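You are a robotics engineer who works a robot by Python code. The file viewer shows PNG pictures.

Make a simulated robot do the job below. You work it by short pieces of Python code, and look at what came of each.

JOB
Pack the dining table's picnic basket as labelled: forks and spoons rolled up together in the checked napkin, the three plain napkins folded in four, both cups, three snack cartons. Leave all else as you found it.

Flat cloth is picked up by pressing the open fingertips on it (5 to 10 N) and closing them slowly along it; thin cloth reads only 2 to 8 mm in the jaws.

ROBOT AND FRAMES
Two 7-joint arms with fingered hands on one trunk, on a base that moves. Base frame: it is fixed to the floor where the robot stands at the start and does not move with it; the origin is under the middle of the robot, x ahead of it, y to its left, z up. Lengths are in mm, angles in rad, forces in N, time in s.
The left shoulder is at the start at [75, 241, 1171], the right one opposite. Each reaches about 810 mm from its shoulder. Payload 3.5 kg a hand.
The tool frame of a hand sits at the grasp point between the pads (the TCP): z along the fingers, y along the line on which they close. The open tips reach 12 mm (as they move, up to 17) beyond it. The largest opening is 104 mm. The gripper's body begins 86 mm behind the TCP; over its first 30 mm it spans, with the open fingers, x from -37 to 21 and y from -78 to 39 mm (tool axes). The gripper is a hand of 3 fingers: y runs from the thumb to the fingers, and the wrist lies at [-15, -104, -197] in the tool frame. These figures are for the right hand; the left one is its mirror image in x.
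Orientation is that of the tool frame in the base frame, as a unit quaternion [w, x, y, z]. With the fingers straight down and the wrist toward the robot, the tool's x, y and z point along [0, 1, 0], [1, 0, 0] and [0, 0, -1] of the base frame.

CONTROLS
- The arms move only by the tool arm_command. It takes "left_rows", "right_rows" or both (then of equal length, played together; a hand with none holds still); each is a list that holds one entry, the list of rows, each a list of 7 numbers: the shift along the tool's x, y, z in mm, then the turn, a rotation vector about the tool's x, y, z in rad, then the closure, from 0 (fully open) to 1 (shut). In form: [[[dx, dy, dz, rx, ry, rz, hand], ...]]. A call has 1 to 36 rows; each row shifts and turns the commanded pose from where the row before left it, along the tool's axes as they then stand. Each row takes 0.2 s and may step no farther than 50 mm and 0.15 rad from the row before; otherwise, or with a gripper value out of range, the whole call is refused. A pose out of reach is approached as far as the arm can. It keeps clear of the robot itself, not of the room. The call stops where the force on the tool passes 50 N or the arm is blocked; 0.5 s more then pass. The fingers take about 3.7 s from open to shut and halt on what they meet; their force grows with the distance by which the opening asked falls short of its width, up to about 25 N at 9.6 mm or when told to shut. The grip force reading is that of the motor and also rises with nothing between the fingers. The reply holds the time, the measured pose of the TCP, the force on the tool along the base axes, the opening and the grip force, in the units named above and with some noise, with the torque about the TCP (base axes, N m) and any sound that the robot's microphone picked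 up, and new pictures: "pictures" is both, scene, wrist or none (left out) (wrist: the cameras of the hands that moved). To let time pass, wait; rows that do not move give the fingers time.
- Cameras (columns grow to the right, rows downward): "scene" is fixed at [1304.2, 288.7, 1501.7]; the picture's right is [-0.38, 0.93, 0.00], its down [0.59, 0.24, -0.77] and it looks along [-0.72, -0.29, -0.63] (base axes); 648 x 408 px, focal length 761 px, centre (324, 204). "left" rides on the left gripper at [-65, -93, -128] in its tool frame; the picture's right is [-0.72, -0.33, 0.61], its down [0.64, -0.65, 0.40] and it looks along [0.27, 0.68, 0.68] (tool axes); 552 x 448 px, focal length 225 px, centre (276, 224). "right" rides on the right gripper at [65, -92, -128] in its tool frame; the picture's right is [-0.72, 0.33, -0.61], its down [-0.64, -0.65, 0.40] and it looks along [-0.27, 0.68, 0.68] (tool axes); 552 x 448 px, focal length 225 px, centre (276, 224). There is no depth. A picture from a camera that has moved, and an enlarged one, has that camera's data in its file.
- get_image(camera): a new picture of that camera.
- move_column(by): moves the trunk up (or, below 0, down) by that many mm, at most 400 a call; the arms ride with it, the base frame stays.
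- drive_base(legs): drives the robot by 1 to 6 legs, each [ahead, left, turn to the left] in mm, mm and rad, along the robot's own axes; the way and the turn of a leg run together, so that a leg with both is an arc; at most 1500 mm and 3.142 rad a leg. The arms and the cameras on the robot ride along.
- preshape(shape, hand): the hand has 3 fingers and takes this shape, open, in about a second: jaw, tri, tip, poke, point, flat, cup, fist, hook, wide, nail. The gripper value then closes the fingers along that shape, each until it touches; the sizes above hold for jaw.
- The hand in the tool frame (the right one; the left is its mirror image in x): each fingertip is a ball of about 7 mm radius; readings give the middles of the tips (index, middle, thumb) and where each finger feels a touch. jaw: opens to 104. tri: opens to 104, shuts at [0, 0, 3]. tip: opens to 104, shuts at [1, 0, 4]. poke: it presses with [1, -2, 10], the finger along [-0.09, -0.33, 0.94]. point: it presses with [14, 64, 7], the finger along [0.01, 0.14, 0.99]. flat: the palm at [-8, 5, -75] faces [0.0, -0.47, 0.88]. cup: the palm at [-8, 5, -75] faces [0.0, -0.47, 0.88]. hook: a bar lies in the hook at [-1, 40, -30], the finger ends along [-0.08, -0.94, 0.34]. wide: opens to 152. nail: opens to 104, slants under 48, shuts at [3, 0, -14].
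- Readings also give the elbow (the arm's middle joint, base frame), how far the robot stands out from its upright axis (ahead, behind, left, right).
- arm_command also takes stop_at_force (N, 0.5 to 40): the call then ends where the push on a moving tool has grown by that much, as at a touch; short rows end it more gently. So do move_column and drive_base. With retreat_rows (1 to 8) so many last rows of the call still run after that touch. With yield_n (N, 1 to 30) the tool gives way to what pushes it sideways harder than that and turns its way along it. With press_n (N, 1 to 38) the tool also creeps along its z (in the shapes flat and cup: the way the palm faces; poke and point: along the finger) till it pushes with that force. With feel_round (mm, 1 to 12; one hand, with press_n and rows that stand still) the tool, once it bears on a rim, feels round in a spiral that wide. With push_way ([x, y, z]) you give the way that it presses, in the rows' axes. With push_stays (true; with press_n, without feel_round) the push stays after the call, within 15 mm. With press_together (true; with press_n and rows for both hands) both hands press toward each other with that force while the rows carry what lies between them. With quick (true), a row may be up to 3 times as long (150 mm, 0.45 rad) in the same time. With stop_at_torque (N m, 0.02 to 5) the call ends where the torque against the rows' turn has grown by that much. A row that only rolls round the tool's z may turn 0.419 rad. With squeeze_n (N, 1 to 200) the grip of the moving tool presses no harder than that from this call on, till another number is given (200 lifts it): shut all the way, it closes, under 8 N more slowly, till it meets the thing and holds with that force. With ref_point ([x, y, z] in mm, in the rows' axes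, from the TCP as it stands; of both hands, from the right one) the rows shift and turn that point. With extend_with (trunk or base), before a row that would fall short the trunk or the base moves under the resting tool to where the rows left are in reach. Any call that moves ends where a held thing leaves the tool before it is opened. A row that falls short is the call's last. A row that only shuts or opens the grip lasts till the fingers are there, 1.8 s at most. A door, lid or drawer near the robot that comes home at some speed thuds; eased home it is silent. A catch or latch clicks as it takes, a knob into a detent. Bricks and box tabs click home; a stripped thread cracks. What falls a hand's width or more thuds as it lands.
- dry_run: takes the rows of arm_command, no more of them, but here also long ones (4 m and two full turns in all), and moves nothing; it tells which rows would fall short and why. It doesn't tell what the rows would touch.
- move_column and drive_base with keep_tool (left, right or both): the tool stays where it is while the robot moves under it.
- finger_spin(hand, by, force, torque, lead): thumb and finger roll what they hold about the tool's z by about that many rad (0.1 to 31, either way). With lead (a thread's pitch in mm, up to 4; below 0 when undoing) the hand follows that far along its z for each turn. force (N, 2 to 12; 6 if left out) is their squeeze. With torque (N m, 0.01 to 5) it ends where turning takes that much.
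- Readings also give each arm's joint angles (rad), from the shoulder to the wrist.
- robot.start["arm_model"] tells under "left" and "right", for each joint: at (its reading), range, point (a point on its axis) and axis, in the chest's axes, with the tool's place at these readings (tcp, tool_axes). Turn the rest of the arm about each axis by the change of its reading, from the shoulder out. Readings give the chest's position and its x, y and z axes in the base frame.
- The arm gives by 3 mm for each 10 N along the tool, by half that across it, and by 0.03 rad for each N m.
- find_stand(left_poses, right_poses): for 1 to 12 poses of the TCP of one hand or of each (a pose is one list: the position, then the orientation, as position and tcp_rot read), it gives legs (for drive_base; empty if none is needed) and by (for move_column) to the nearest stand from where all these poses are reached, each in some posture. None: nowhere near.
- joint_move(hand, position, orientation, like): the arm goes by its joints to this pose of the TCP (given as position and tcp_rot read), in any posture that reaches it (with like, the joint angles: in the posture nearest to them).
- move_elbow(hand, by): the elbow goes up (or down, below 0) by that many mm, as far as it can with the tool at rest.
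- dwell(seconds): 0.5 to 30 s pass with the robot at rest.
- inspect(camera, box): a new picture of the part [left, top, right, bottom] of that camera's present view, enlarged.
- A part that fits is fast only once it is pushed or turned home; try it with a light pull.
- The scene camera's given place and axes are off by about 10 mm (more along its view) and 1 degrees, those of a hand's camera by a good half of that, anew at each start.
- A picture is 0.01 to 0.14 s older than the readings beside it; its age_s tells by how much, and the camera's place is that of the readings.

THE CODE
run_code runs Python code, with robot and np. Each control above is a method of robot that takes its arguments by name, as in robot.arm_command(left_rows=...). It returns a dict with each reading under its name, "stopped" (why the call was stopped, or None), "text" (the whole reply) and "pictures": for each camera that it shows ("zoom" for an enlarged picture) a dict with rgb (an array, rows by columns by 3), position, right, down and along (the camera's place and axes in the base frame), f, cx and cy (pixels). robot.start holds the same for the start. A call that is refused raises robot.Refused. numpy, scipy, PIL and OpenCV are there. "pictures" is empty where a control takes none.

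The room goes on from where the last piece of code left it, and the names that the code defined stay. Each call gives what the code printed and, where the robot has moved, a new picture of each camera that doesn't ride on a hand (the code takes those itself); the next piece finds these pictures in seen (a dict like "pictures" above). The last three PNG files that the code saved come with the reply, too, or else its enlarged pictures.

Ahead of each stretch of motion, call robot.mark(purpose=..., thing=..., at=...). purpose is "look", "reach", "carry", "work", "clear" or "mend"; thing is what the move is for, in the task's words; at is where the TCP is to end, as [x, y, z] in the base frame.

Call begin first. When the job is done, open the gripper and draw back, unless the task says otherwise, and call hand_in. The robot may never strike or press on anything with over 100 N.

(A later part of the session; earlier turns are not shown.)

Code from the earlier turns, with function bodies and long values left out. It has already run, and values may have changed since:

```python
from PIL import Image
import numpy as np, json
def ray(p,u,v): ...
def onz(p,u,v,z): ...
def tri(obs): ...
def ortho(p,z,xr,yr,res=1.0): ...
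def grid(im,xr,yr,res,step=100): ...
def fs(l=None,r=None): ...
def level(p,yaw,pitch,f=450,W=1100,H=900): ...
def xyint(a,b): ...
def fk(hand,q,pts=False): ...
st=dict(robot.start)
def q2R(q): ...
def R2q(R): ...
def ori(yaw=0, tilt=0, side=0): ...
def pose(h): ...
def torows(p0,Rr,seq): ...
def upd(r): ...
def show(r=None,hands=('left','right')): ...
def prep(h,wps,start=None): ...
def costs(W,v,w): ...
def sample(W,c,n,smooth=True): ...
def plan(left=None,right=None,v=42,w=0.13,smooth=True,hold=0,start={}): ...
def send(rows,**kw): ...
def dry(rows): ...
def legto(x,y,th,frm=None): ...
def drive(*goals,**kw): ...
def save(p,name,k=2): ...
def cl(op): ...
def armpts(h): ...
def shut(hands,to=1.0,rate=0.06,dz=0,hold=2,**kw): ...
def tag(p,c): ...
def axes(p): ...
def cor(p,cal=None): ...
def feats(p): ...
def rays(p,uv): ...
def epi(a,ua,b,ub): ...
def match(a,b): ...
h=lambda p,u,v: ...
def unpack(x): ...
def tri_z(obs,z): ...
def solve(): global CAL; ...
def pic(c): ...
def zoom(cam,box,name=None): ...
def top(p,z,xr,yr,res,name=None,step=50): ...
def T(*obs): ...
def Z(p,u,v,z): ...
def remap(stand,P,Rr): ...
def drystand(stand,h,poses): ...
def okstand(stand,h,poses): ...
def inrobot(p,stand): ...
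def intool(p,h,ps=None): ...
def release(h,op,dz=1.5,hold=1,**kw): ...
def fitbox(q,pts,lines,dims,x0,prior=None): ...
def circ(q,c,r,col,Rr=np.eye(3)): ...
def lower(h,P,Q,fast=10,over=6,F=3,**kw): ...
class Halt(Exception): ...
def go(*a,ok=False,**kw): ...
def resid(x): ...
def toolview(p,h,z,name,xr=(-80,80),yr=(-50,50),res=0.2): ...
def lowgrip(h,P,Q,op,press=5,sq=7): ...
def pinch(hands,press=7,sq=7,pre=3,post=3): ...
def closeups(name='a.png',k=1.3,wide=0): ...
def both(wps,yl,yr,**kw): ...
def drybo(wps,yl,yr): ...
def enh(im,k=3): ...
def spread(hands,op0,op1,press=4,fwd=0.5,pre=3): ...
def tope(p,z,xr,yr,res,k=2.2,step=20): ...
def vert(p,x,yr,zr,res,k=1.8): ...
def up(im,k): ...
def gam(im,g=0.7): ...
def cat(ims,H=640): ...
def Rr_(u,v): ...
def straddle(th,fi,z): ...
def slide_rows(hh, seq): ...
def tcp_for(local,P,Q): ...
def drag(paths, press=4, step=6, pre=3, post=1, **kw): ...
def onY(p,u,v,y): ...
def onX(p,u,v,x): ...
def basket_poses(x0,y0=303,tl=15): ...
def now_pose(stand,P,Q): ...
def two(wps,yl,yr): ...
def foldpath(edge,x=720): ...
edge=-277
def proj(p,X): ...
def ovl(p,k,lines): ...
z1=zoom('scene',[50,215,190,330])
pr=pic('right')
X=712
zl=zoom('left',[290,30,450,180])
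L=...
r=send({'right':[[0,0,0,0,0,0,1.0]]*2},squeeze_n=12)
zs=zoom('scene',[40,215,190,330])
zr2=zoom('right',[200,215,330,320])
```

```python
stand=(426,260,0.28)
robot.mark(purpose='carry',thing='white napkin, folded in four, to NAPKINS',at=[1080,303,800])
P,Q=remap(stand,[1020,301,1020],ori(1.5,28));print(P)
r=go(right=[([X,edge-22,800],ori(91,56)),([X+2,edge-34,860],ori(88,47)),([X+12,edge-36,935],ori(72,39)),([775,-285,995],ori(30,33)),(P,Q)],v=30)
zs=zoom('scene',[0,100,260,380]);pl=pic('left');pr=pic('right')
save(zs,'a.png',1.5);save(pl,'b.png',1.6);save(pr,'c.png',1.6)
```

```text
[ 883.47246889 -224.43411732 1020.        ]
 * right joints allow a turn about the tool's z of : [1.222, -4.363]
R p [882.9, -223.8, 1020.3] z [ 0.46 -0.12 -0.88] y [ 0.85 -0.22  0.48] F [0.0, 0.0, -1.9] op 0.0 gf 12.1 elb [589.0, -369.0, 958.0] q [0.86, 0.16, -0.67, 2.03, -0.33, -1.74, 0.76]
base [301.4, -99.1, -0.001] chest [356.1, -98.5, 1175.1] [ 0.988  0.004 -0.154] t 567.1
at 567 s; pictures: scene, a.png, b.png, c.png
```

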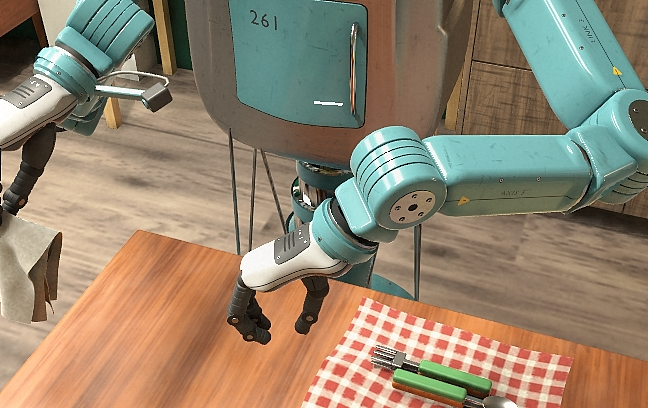

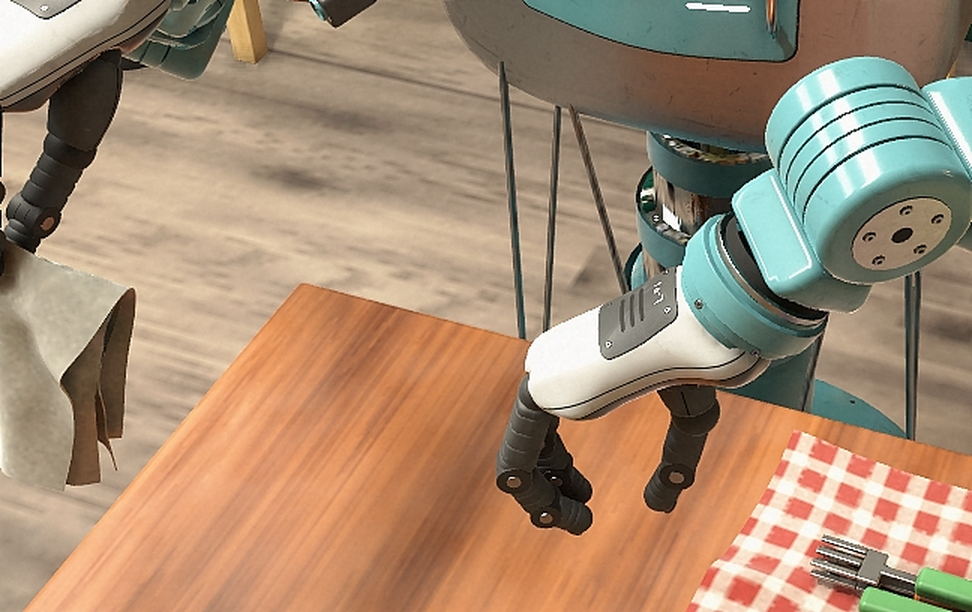

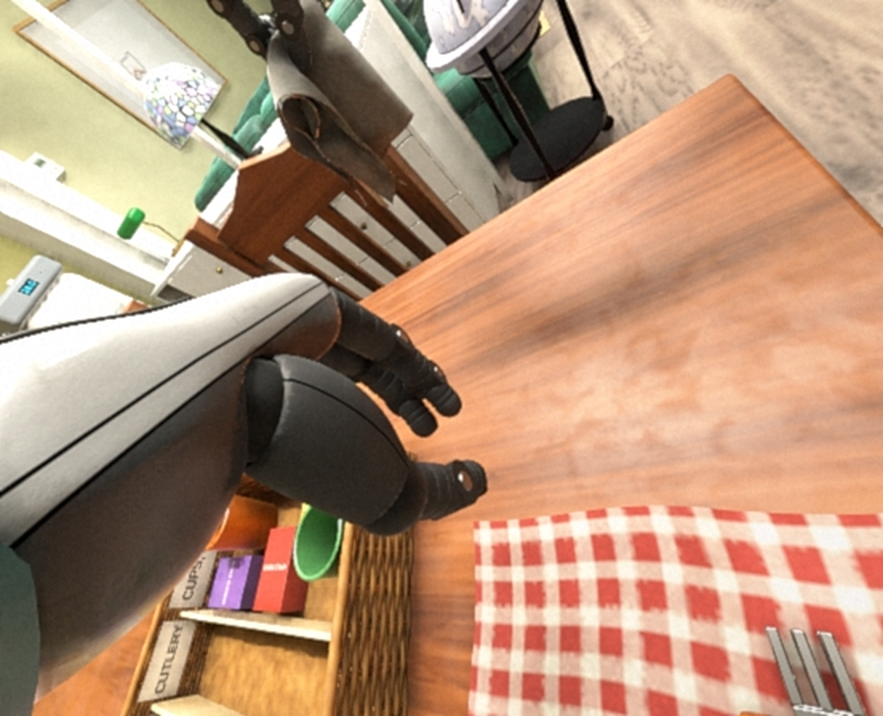

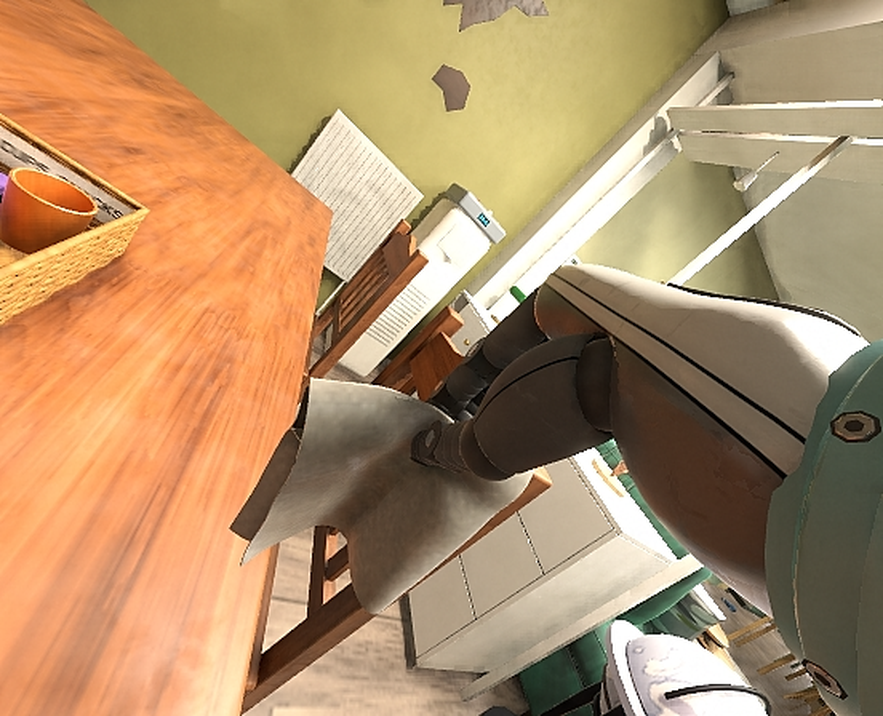

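```python
drive(stand)
pl=pic('left');pr=pic('right')
save(pl,'b.png',2);save(pr,'c.png',2)
Image.fromarray(np.hstack([tope(pl,790,(940,1290),(200,410),0.5),tope(pr,790,(940,1290),(200,410),0.5)])).save('a.png')
```

```text
L p [879.6, 536.6, 904.8] z [ 0.  0. -1.] y [ 0.67 -0.75  0.  ] F [1.6, 0.2, -0.8] op 23.8 gf 0.1 elb [573.0, 741.0, 1047.0] q [1.1, 0.74, -0.94, 1.75, 1.35, -1.19, -0.32]
R p [1019.2, 295.6, 1020.4] z [ 0.48  0.01 -0.88] y [0.88 0.03 0.48] F [-0.3, 0.0, -1.6] op 0.0 gf 11.8 elb [777.0, 74.0, 958.0] q [0.86, 0.16, -0.67, 2.03, -0.32, -1.74, 0.76]
base [425.8, 251.0, 0.284] chest [478.3, 269.4, 1175.1] [ 0.948  0.279 -0.154] t 569.9
at 570 s; pictures: scene, b.png, c.png, a.png
```

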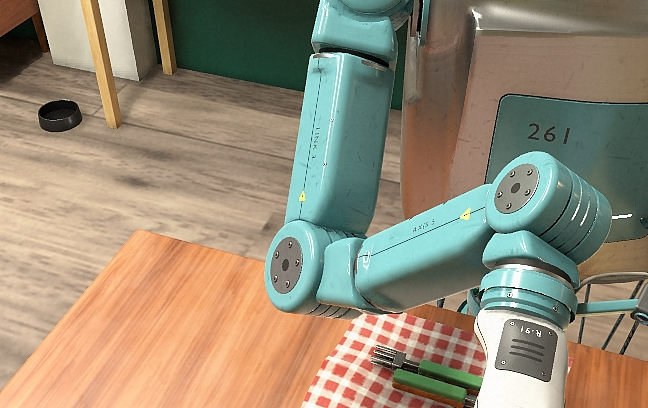

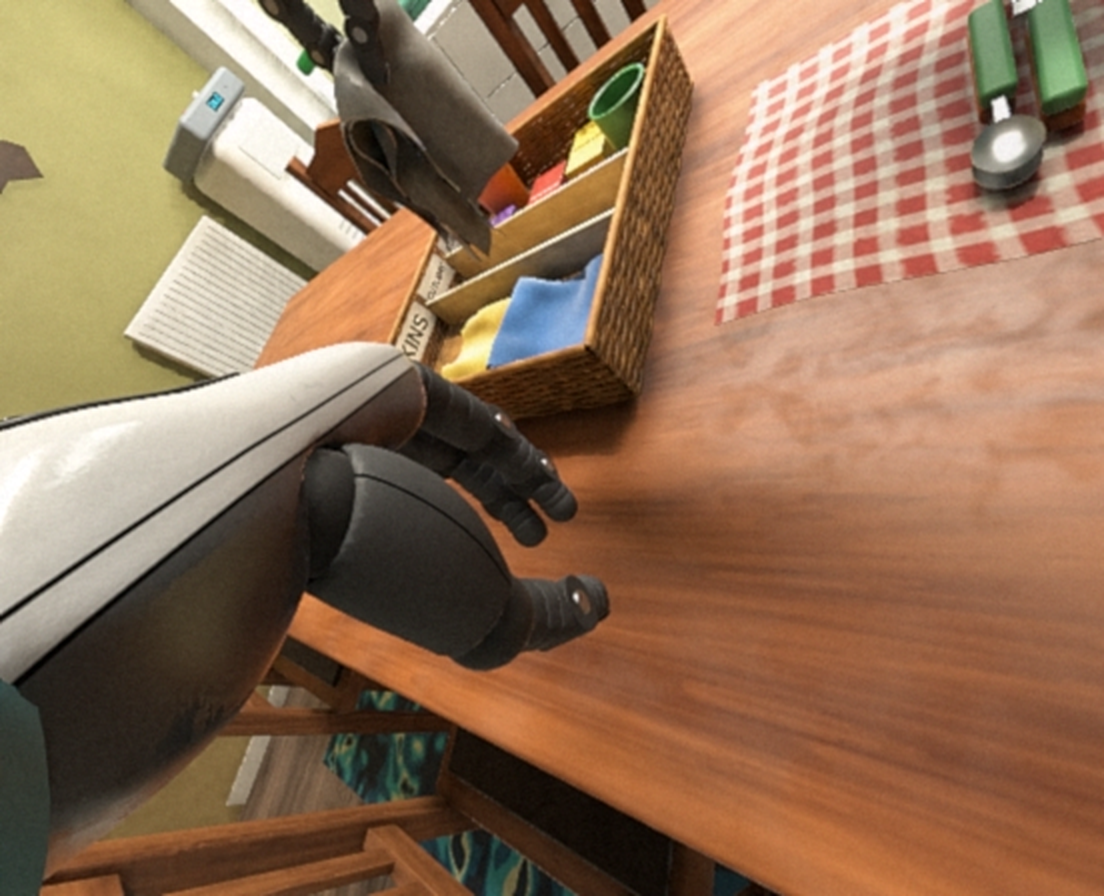

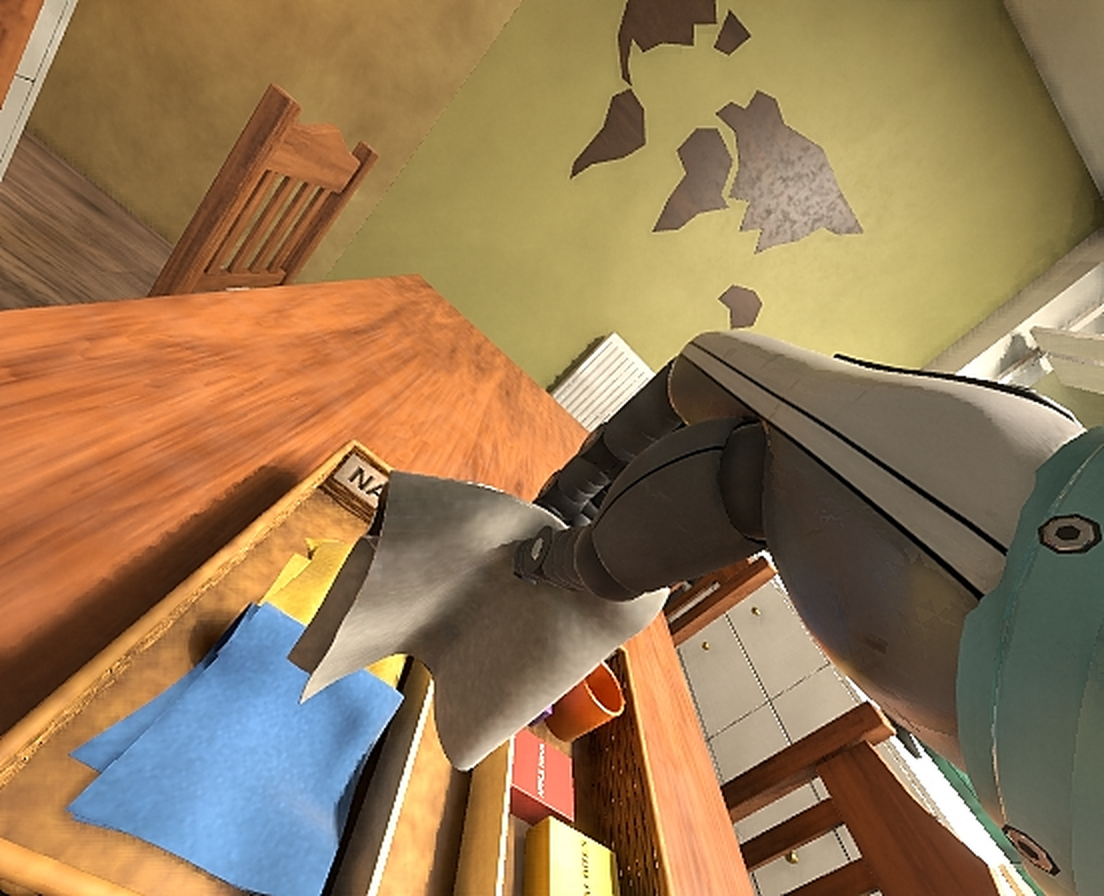

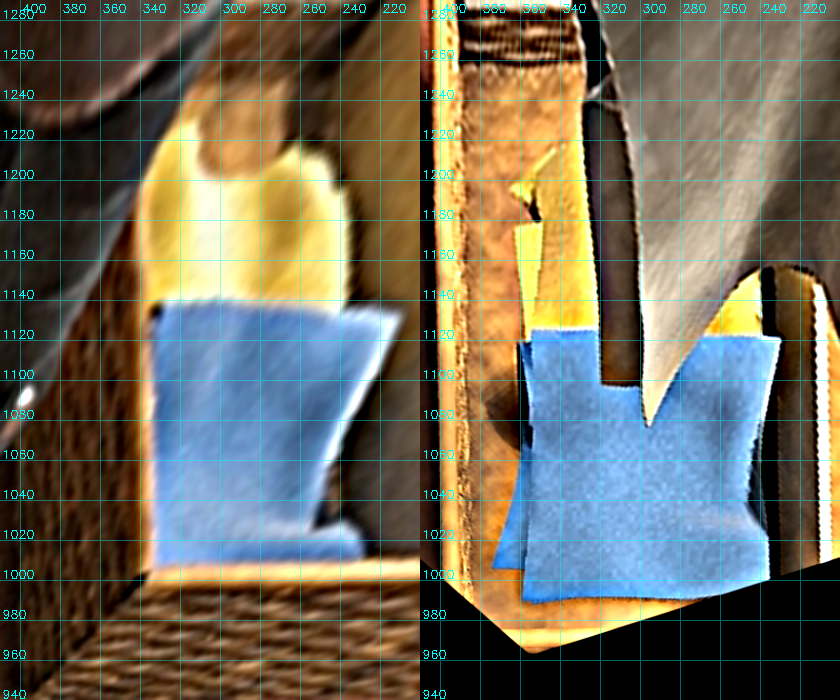

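```python
zl=zoom('left',[140,0,280,140]);zr2=zoom('right',[130,215,350,400])
save(zl,'a.png',1.6);save(zr2,'b.png',1.6)
def brush(xe,te=-22,y=303): return [(np.array([x,y+(x-1100)*0.026,z],float),ori(1.5,t)) for x,z,t in [(950,1000,20),(922,950,10),(925,915,0),(965,892,-10),(1010,872,te+4),(1055,850,te),(1100,826,te),(xe-20,812,te),(xe,806,te)]]
here=st['robot x, y, heading']
for s in [here,(430,200,0.45),(430,150,0.55),(430,250,0.5),(430,300,0.45)]:
    for xe,te in [(1160,-22),(1140,-22),(1160,-12)]:
        print(s,xe,te,drystand(s,'right',brush(xe,te)))
```

```text
[425.8, 251.0, 0.284] 1160 -22 right hand would fall short: row 8, 9 (row 8: the arm is stretched; short by 40.0 mm and 0.0 rad; the last pose is in reach with the trunk moved by -250.0 mm; with extend
[425.8, 251.0, 0.284] 1140 -22 right hand would fall short: row 8, 9 (row 8: the arm is stretched; short by 22.0 mm and 0.0 rad; the last pose is in reach with the trunk moved by -200.0 mm; with extend
[425.8, 251.0, 0.284] 1160 -12 right hand would fall short: row 8, 9 (row 8: the arm is stretched; short by 4.0 mm and 0.0 rad; the last pose is in reach with the trunk moved by -150.0 mm; with extend_
(430, 200, 0.45) 1160 -22 right hand would fall short: row 8, 9 (row 8: the arm is stretched; short by 17.0 mm and 0.0 rad; the last pose is in reach with the trunk moved by -200.0 mm; with extend
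(430, 200, 0.45) 1140 -22 right hand would fall short: row 9 (row 9: the arm is stretched; short by 18.0 mm and 0.0 rad; the last pose is in reach with the trunk moved by -150.0 mm; with extend_wi
(430, 200, 0.45) 1160 -12 every row is in reach
(430, 150, 0.55) 1160 -22 right hand would fall short: row 8, 9 (row 8: the arm is stretched; short by 18.0 mm and 0.0 rad; the last pose is in reach with the trunk moved by -200.0 mm; with extend
(430, 150, 0.55) 1140 -22 right hand would fall short: row 9 (row 9: the arm is stretched; short by 19.0 mm and 0.0 rad; the last pose is in reach with the trunk moved by -150.0 mm; with extend_wi
(430, 150, 0.55) 1160 -12 right hand would fall short: row 9 (row 9: the arm is stretched; short by 4.0 mm and 0.0 rad; the last pose is in reach with the trunk moved by -100.0 mm; with extend_wit
(430, 250, 0.5) 1160 -22 right hand would fall short: row 9 (row 9: the arm is stretched; short by 4.0 mm and 0.0 rad; the last pose is in reach with the trunk moved by -100.0 mm; with extend_wit
(430, 250, 0.5) 1140 -22 every row is in reach
(430, 250, 0.5) 1160 -12 every row is in reach
(430, 300, 0.45) 1160 -22 every row is in reach
(430, 300, 0.45) 1140 -22 every row is in reach
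(430, 300, 0.45) 1160 -12 every row is in reach
at 571 s; pictures: scene, a.png, b.png
```

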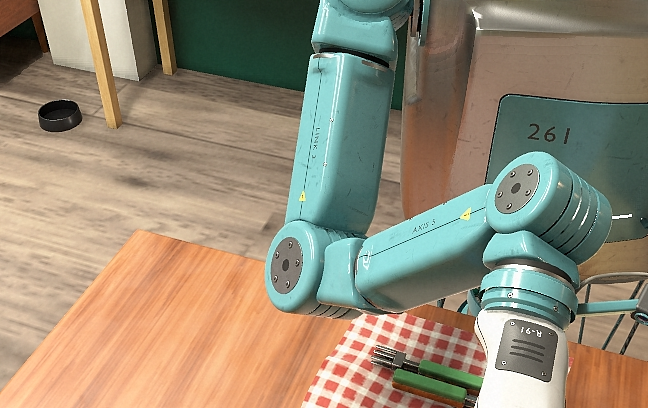

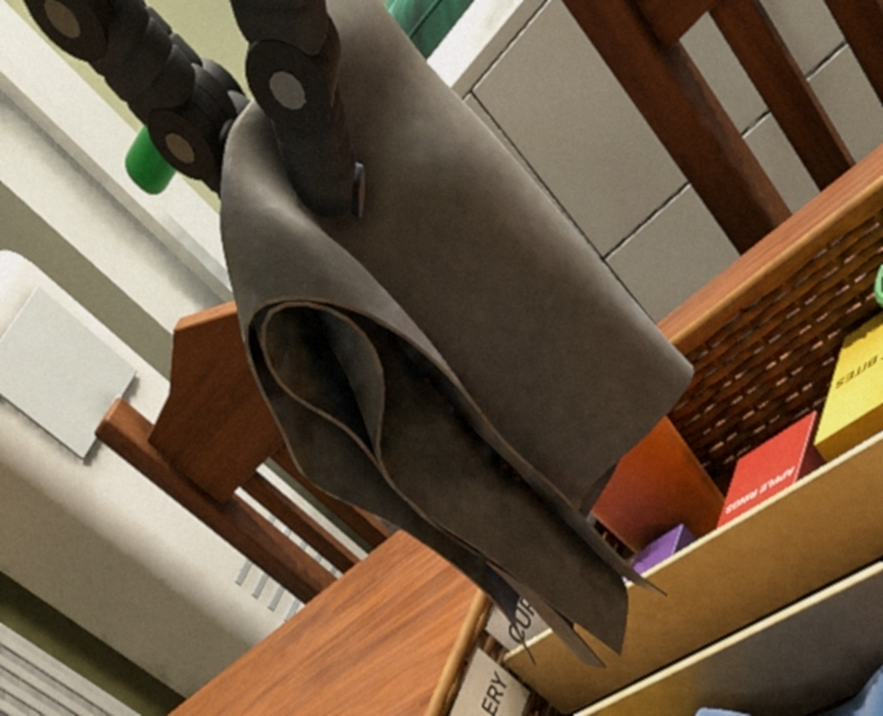

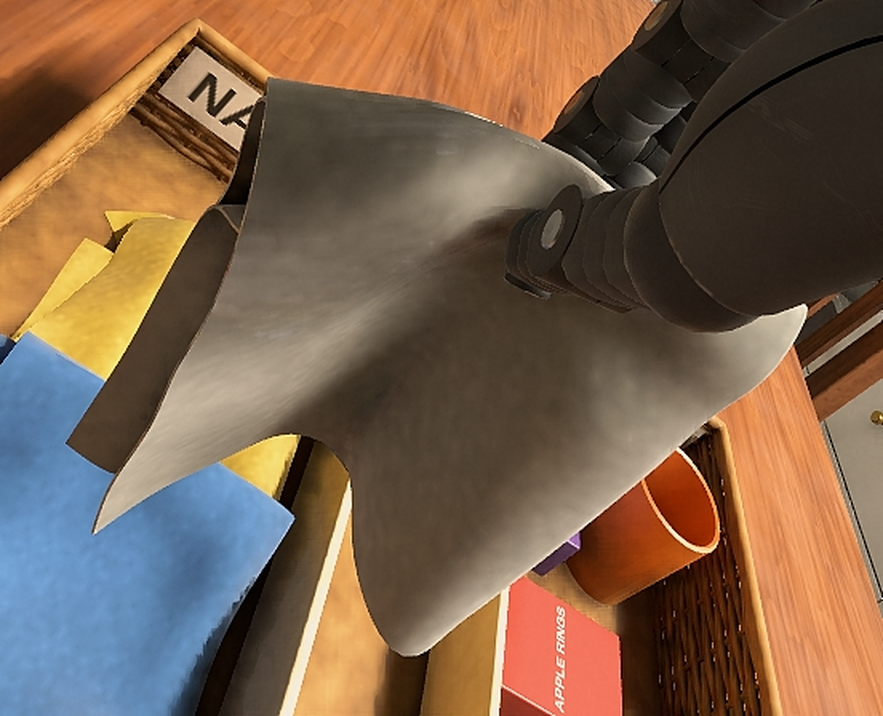

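```python
k=1.6
print('L bottom (thumb side)',T((zr2,95/k,531/k),(zl,665/k,593/k)))
print('L bottom 2',T((zr2,67/k,442/k),(zl,622/k,652/k)))
print('R bottom',T((zr2,405/k,655/k),(zl,692/k,370/k)))
print('L shoulder',T((zr2,267/k,80/k),(zl,250/k,308/k)))
def lay(x0,y=303,z0=925,tl=30): return [(np.array([x,y+(x-1100)*0.026,z],float),ori(1.5,t)) for x,z,t in [(x0,960,tl),(x0,z0,tl),(x0-25,z0-35,tl),(x0-70,z0-85,tl),(x0-105,812,tl)]]
for x0 in (1190,1220,1240): print(x0,drystand(here,'right',lay(x0)))
print('blue spine',T((zr2,294/k,517/k),(pl,522/2,277/2)))
```

```text
L bottom (thumb side) (array([998.6, 317.3, 902.9]), [0.9, 0.9])
L bottom 2 (array([1011.7,  332.3,  902.1]), [1.2, 1.2])
R bottom (array([998.4, 247.2, 919.2]), [1.0, 1.0])
L shoulder (array([ 993.4,  352.7, 1014.7]), [0.8, 0.8])
1190 every row is in reach
1220 every row is in reach
1240 every row is in reach
blue spine (array([1103. ,  237.9,  808.8]), [1.8, 1.8])
at 571 s; pictures: scene
```

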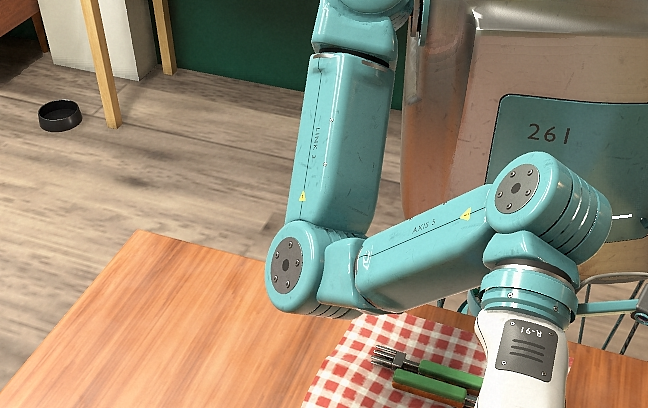

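```python
robot.mark(purpose='carry',thing='white napkin, folded in four, to NAPKINS',at=[1160,310,810])
def bp(L,y=309): return [(np.array([x,y+(x-1100)*0.026,z],float),ori(1.5,t)) for x,z,t in L]
path1=[(965,1005,20),(924,960,10),(924,917,0),(965,897,-10),(1015,885,-18),(1065,872,-22),(1100,852,-22)]
path2=[(1140,824,-22),(1160,811,-22)]
print(drystand((430,300,0.45),'right',bp(path1+path2)))
drive((430,300,0.45),keep_tool='right')
print(dry(plan(right=bp(path1+path2)))[:200])
r=go(right=bp(path1),v=22)
pl=pic('left');pr=pic('right')
save(pl,'b.png',2);save(pr,'c.png',2)
```

```text
every row is in reach
L p [831.3, 656.1, 905.0] z [ 0.  0. -1.] y [ 0.78 -0.63  0.  ] F [1.3, 0.5, -0.6] op 23.8 gf 0.0 elb [495.0, 808.0, 1047.0] q [1.1, 0.74, -0.94, 1.75, 1.35, -1.19, -0.32]
R p [1018.8, 293.9, 1020.3] z [ 0.48  0.01 -0.88] y [0.88 0.02 0.48] F [-0.5, -0.1, -1.3] op 0.0 gf 12.2 elb [794.0, 85.0, 942.0] q [0.66, 0.43, -0.42, 2.34, -0.24, -1.83, 0.72]
base [431.0, 303.4, 0.451] chest [478.9, 326.8, 1175.5] [ 0.89   0.43  -0.153] t 573.0
every row is in reach
 * right joints allow a turn about the tool's z of : [0.873, -1.222]
R p [1100.0, 309.5, 852.5] z [-0.37 -0.01 -0.93] y [ 0.93  0.02 -0.37] F [-0.6, -0.2, 0.6] op 0.0 gf 12.4 elb [826.0, 206.0, 988.0] q [0.98, 0.06, 0.09, 1.16, -0.11, -1.74, 0.28]
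base [431.0, 303.5, 0.451] chest [478.6, 327.4, 1175.4] [ 0.89   0.43  -0.153] t 577.1
at 577 s; pictures: scene, b.png, c.png
```

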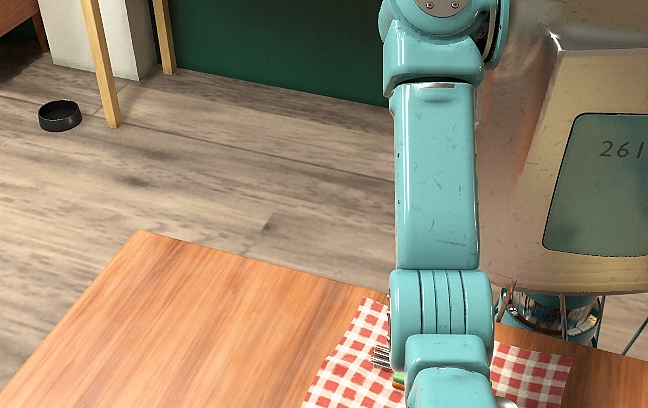

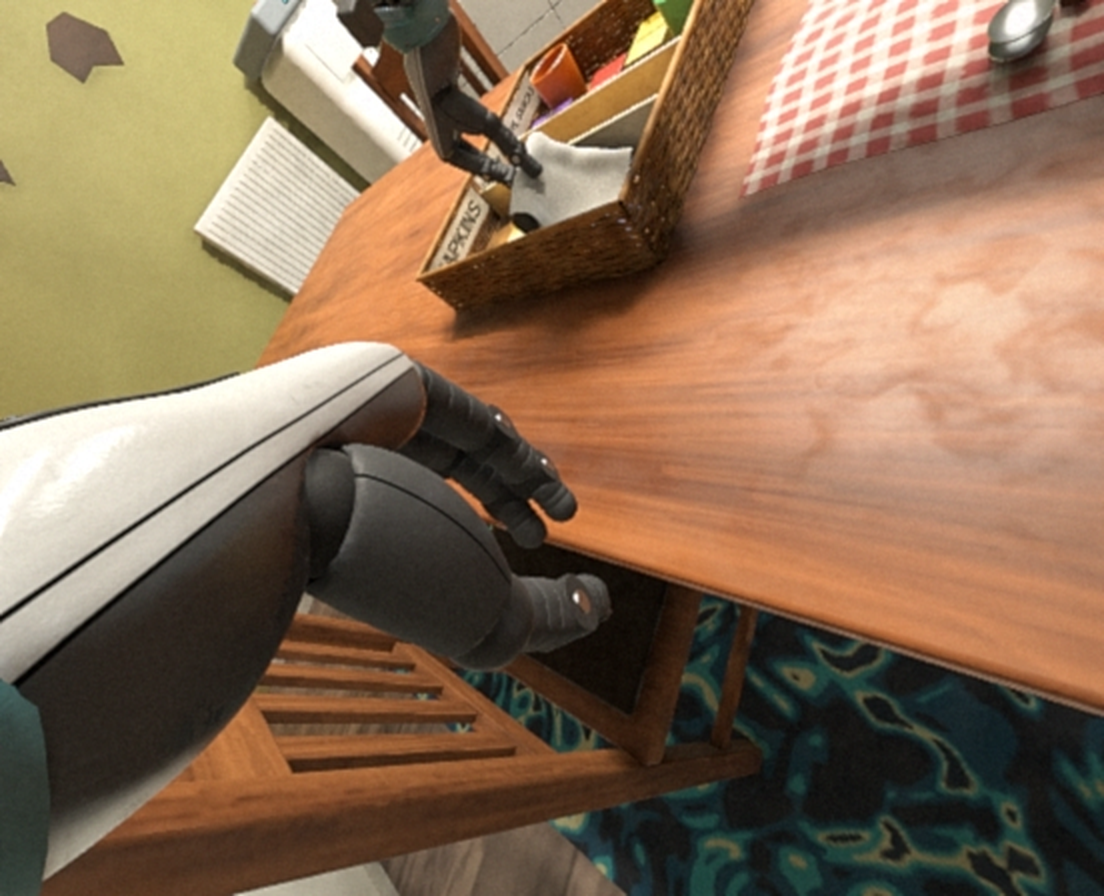

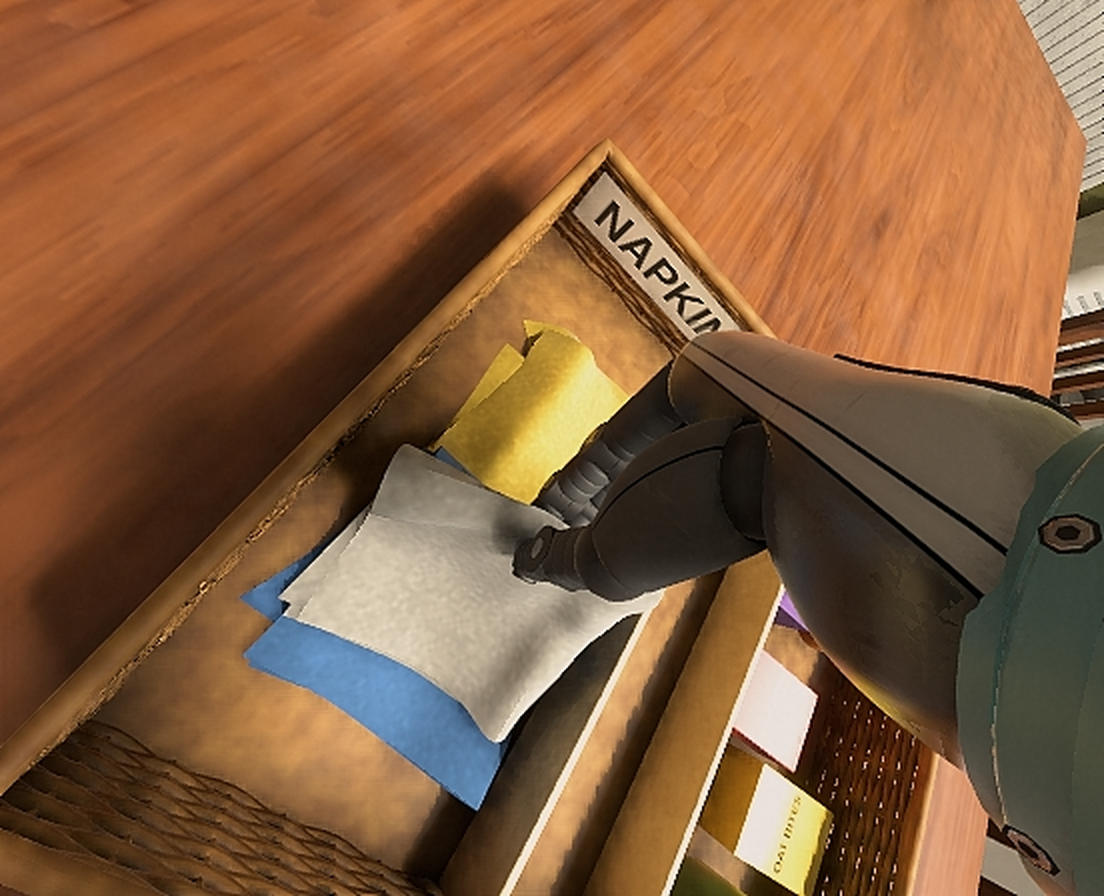

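```python
r=go(right=bp([(1130,830,-22),(1150,815,-22)],y=313),v=10,stop_at_force=4,ok=True)
zr2=zoom('right',[110,170,360,410]);zl=zoom('left',[200,40,340,150])
save(zr2,'a.png',1.7);save(zl,'b.png',1.5)
pr=pic('right')
Image.fromarray(tope(pr,795,(940,1290),(200,410),0.45)).save('c.png')
```

```text
* right joints allow a turn about the tool's z of : [0.175, -0.524]
R p [1149.9, 314.6, 815.0] z [-0.37 -0.01 -0.93] y [ 0.93  0.02 -0.37] F [-0.7, -0.2, 1.2] op 0.0 gf 11.2 elb [861.0, 210.0, 1047.0] q [1.2, 0.1, 0.09, 0.59, -0.11, -1.38, 0.3]
base [431.0, 303.5, 0.451] chest [478.7, 327.3, 1175.4] [ 0.89   0.43  -0.153] t 580.5
at 581 s; pictures: scene, a.png, b.png, c.png
```

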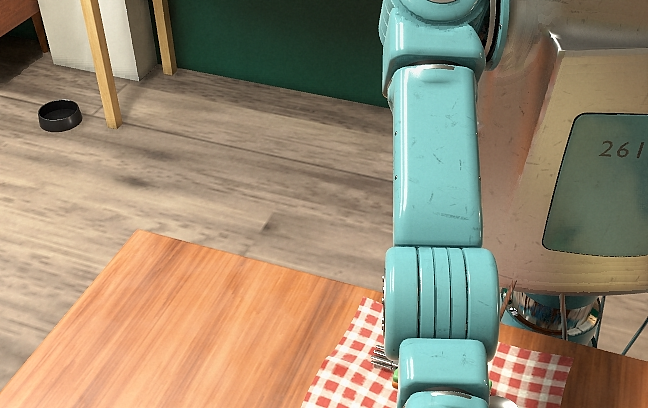

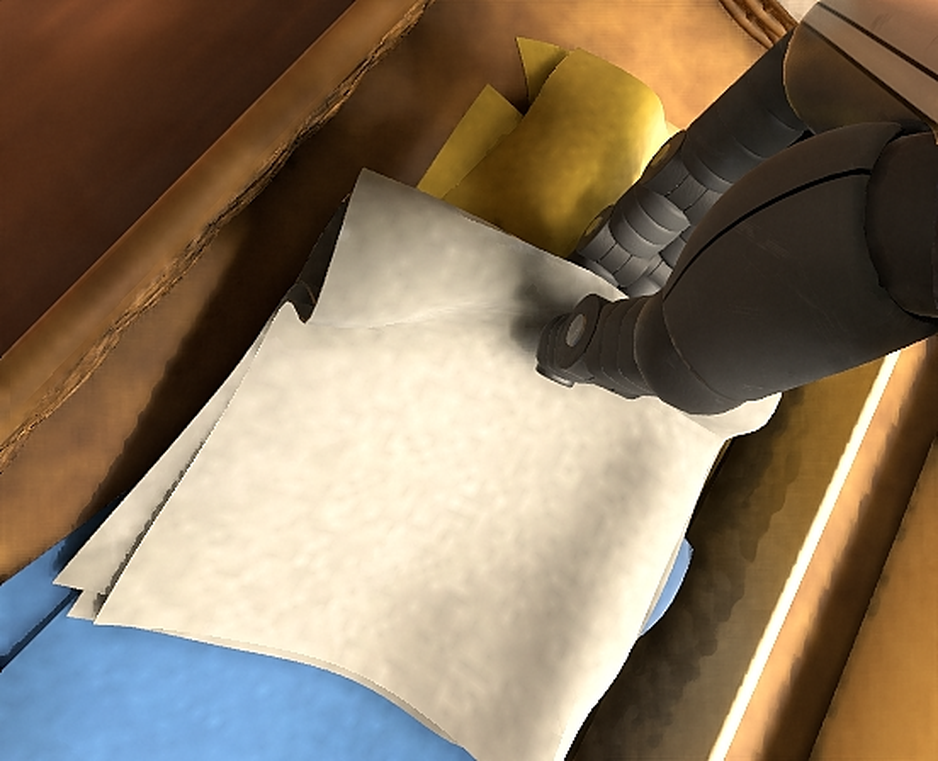

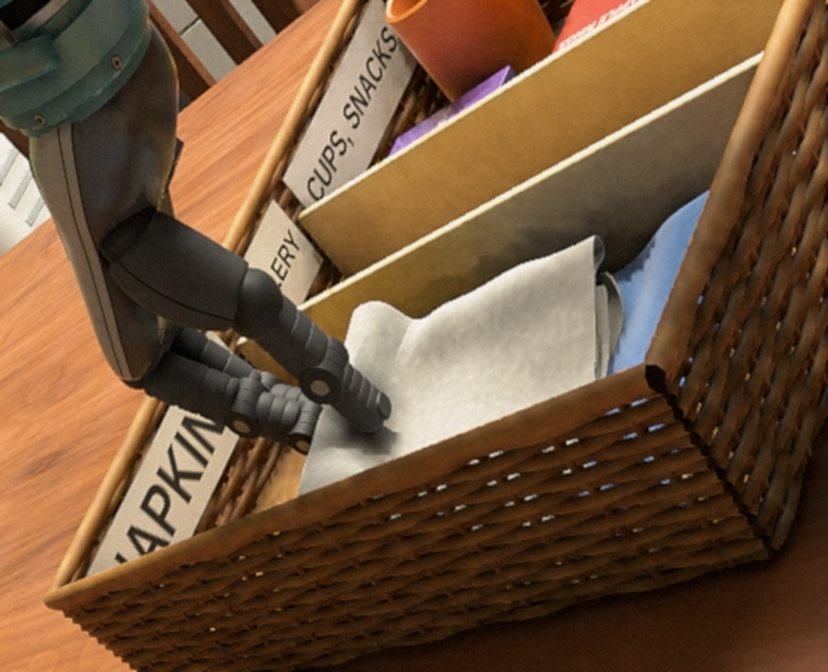

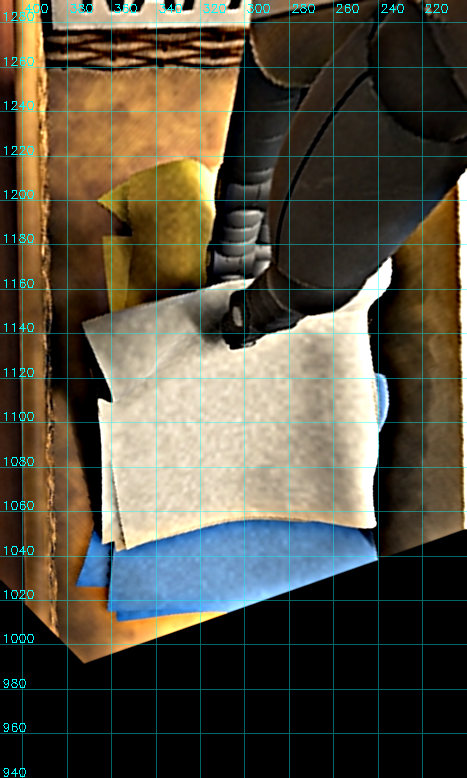

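```python
robot.mark(purpose='clear',thing='white napkin',at=[1120,312,920])
release('right',26,dz=5,hold=1)
r=go(right=[([1154,314,840],ori(1.5,-18)),([1140,312,885],ori(1.5,-8)),([1105,305,930],ori(1.5,-3))],v=22)
pr=pic('right');zl=zoom('left',[200,40,340,150])
save(pr,'a.png',2);save(zl,'b.png',1.5)
Image.fromarray(tope(pr,797,(940,1290),(200,410),0.45)).save('c.png')
```

```text
* right joints allow a turn about the tool's z of : [0.349, -0.524]
R p [1150.0, 314.8, 819.3] z [-0.37 -0.01 -0.93] y [ 0.93  0.02 -0.37] F [0.1, -0.4, 0.1] op 26.9 gf 0.1 elb [861.0, 210.0, 1047.0] q [1.2, 0.1, 0.09, 0.6, -0.11, -1.4, 0.3]
base [431.0, 303.5, 0.451] chest [478.6, 327.4, 1175.4] [ 0.89   0.43  -0.153] t 581.4
 * right joints allow a turn about the tool's z of : [1.571, -1.92]
R p [1105.3, 304.5, 930.3] z [-0.05 -0.   -1.  ] y [ 1.    0.03 -0.05] F [0.2, 0.0, -0.3] op 26.9 gf 0.1 elb [825.0, 155.0, 972.0] q [0.88, 0.23, -0.15, 1.6, 0.02, -1.77, 0.47]
base [431.0, 303.5, 0.451] chest [478.5, 327.3, 1175.9] [ 0.89   0.43  -0.153] t 583.6
at 584 s; pictures: scene, a.png, b.png, c.png
```

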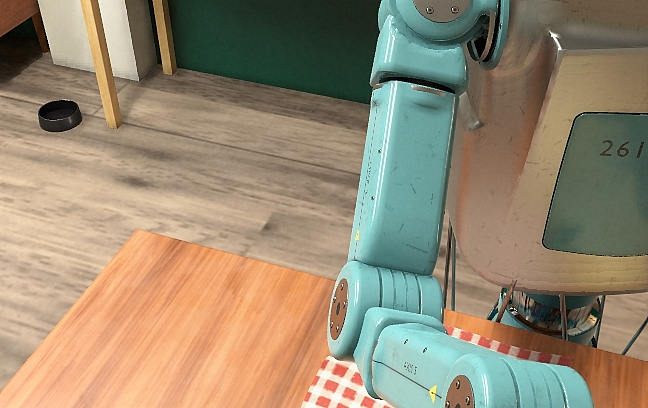

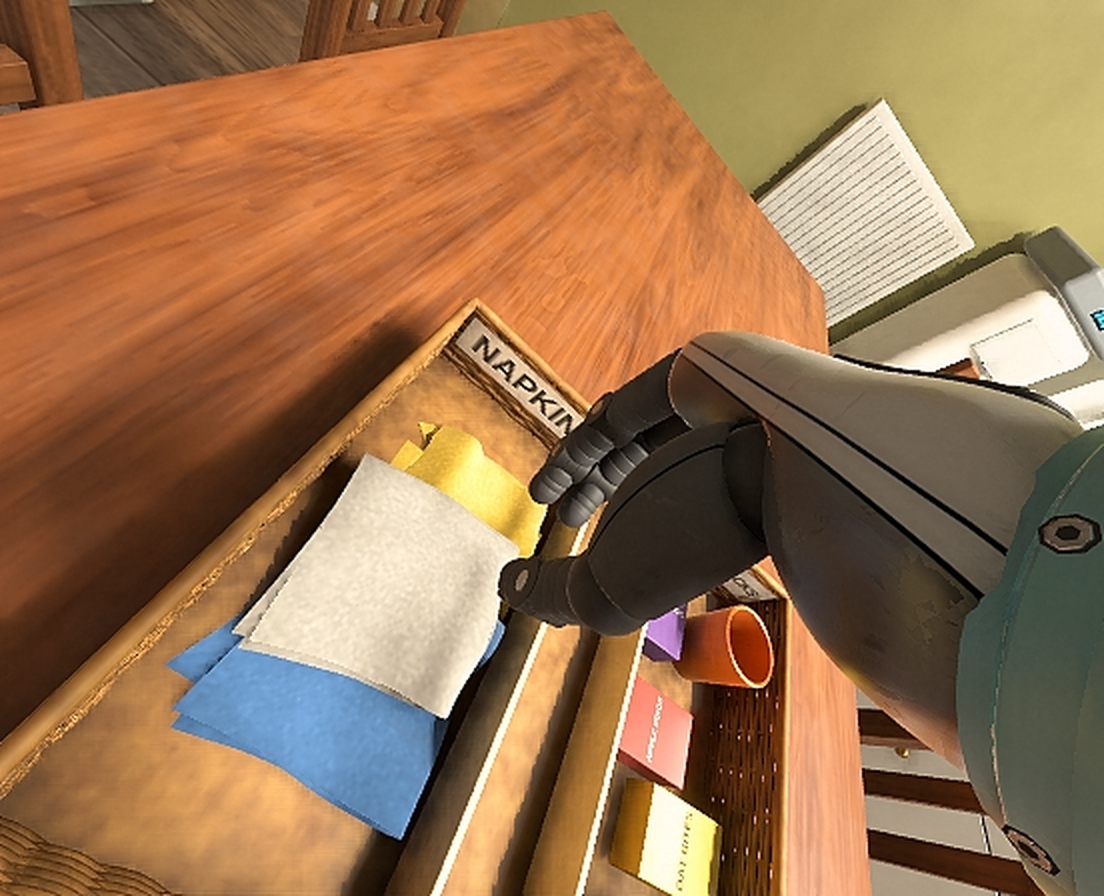

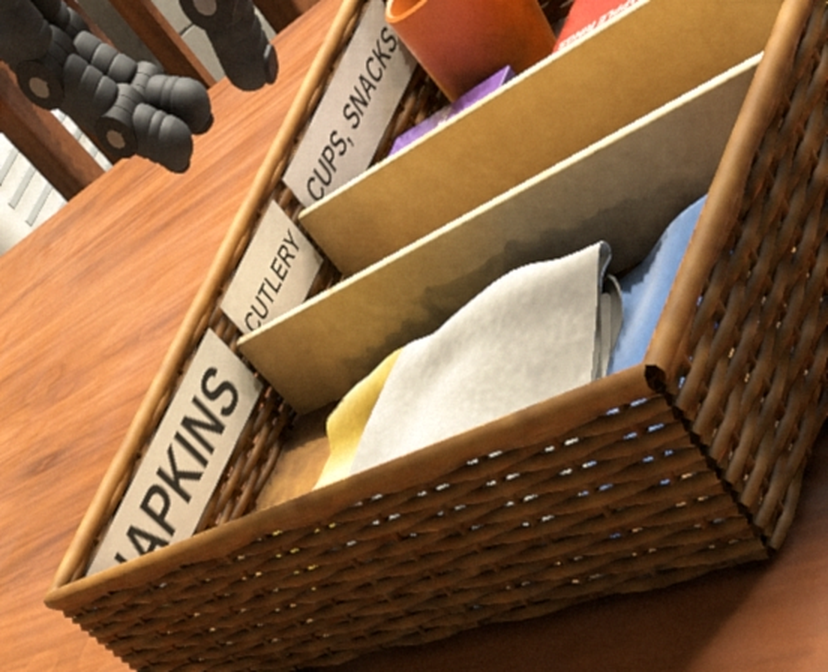

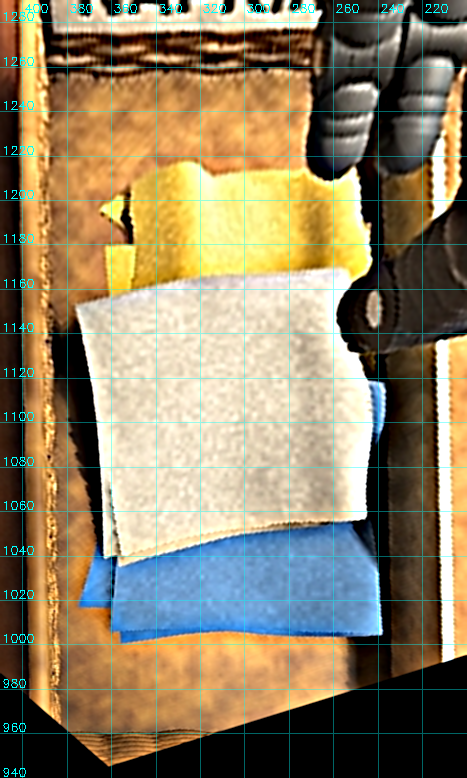

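```python
def rollposes(y):
    return [(np.array([x,y,z],float),ori(0,t)) for x,z,t in [(668,850,0),(668,785,0),(622,785,0),(600,830,20),(565,790,59),(594,776,59),(600,810,45),(630,845,10),(680,835,-20),(715,805,-37),(730,850,-20),(842,830,0),(842,783,0),(800,860,10),(720,900,20),(640,850,35),(615,790,40)]]
for s in [(150,206,0),(170,206,0),(185,206,0)]:
    print(s,'R',drystand(s,'right',rollposes(119)));print(s,'L',drystand(s,'left',rollposes(293)))
def place(x=1118,yaw=91.5,t=0): return [(np.array([x,y,z],float),ori(yaw,t)) for y,z in [(280,930),(250,880),(200,850),(184,830),(184,795)]]
for s in [(430,0,0.5),(430,100,0.5),(430,200,0.5),(430,100,0.8),(430,200,0.8),(430,0,0.8),(430,100,1.1),(430,200,1.1),(430,250,1.3)]:
    print(s,drystand(s,'right',place()))
```

```text
(150, 206, 0) R every row is in reach
(150, 206, 0) L every row is in reach
(170, 206, 0) R every row is in reach
(170, 206, 0) L every row is in reach
(185, 206, 0) R every row is in reach
(185, 206, 0) L every row is in reach
(430, 0, 0.5) right hand would fall short: row 1, 2, 3, 4, 5 (row 1: the arm is stretched; short by 49.0 mm and 0.297 rad; the last pose is in reach with the trunk moved by -150.0 mm; 
(430, 100, 0.5) every row is in reach
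(430, 200, 0.5) every row is in reach
(430, 100, 0.8) every row is in reach
(430, 200, 0.8) every row is in reach
(430, 0, 0.8) every row is in reach
(430, 100, 1.1) every row is in reach
(430, 200, 1.1) every row is in reach
(430, 250, 1.3) every row is in reach
at 584 s; pictures: scene
```

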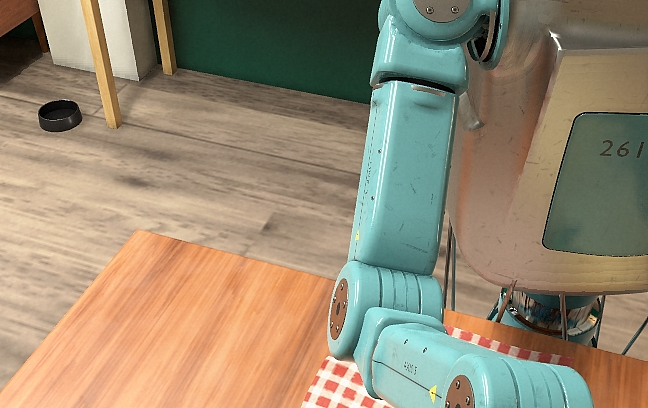

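```python
robot.mark(purpose='reach',thing='checked napkin, near edge',at=[668,119,790])
drive((170,206,0))
ps=pic('scene');pl=pic('left');pr=pic('right')
save(pl,'b.png',2);save(pr,'c.png',2)
Image.fromarray(np.hstack([tope(ps,771,(580,920),(50,370),0.55),tope(pl,771,(580,920),(50,370),0.55)])).save('a.png')
```

```text
L p [681.2, 344.0, 905.3] z [ 0. -0. -1.] y [ 0.42 -0.91  0.  ] F [0.9, -0.4, -0.7] op 23.8 gf 0.1 elb [448.0, 630.0, 1048.0] q [1.1, 0.74, -0.94, 1.75, 1.35, -1.19, -0.32]
R p [770.6, -93.2, 931.0] z [-0.05  0.02 -1.  ] y [ 0.91 -0.42 -0.06] F [-0.3, -0.6, -0.3] op 26.9 gf 0.0 elb [454.0, -102.0, 973.0] q [0.89, 0.23, -0.16, 1.59, 0.02, -1.77, 0.47]
base [162.1, 207.8, -0.016] chest [218.8, 206.1, 1175.9] [ 0.988 -0.011 -0.152] t 585.8
at 586 s; pictures: scene, b.png, c.png, a.png
```

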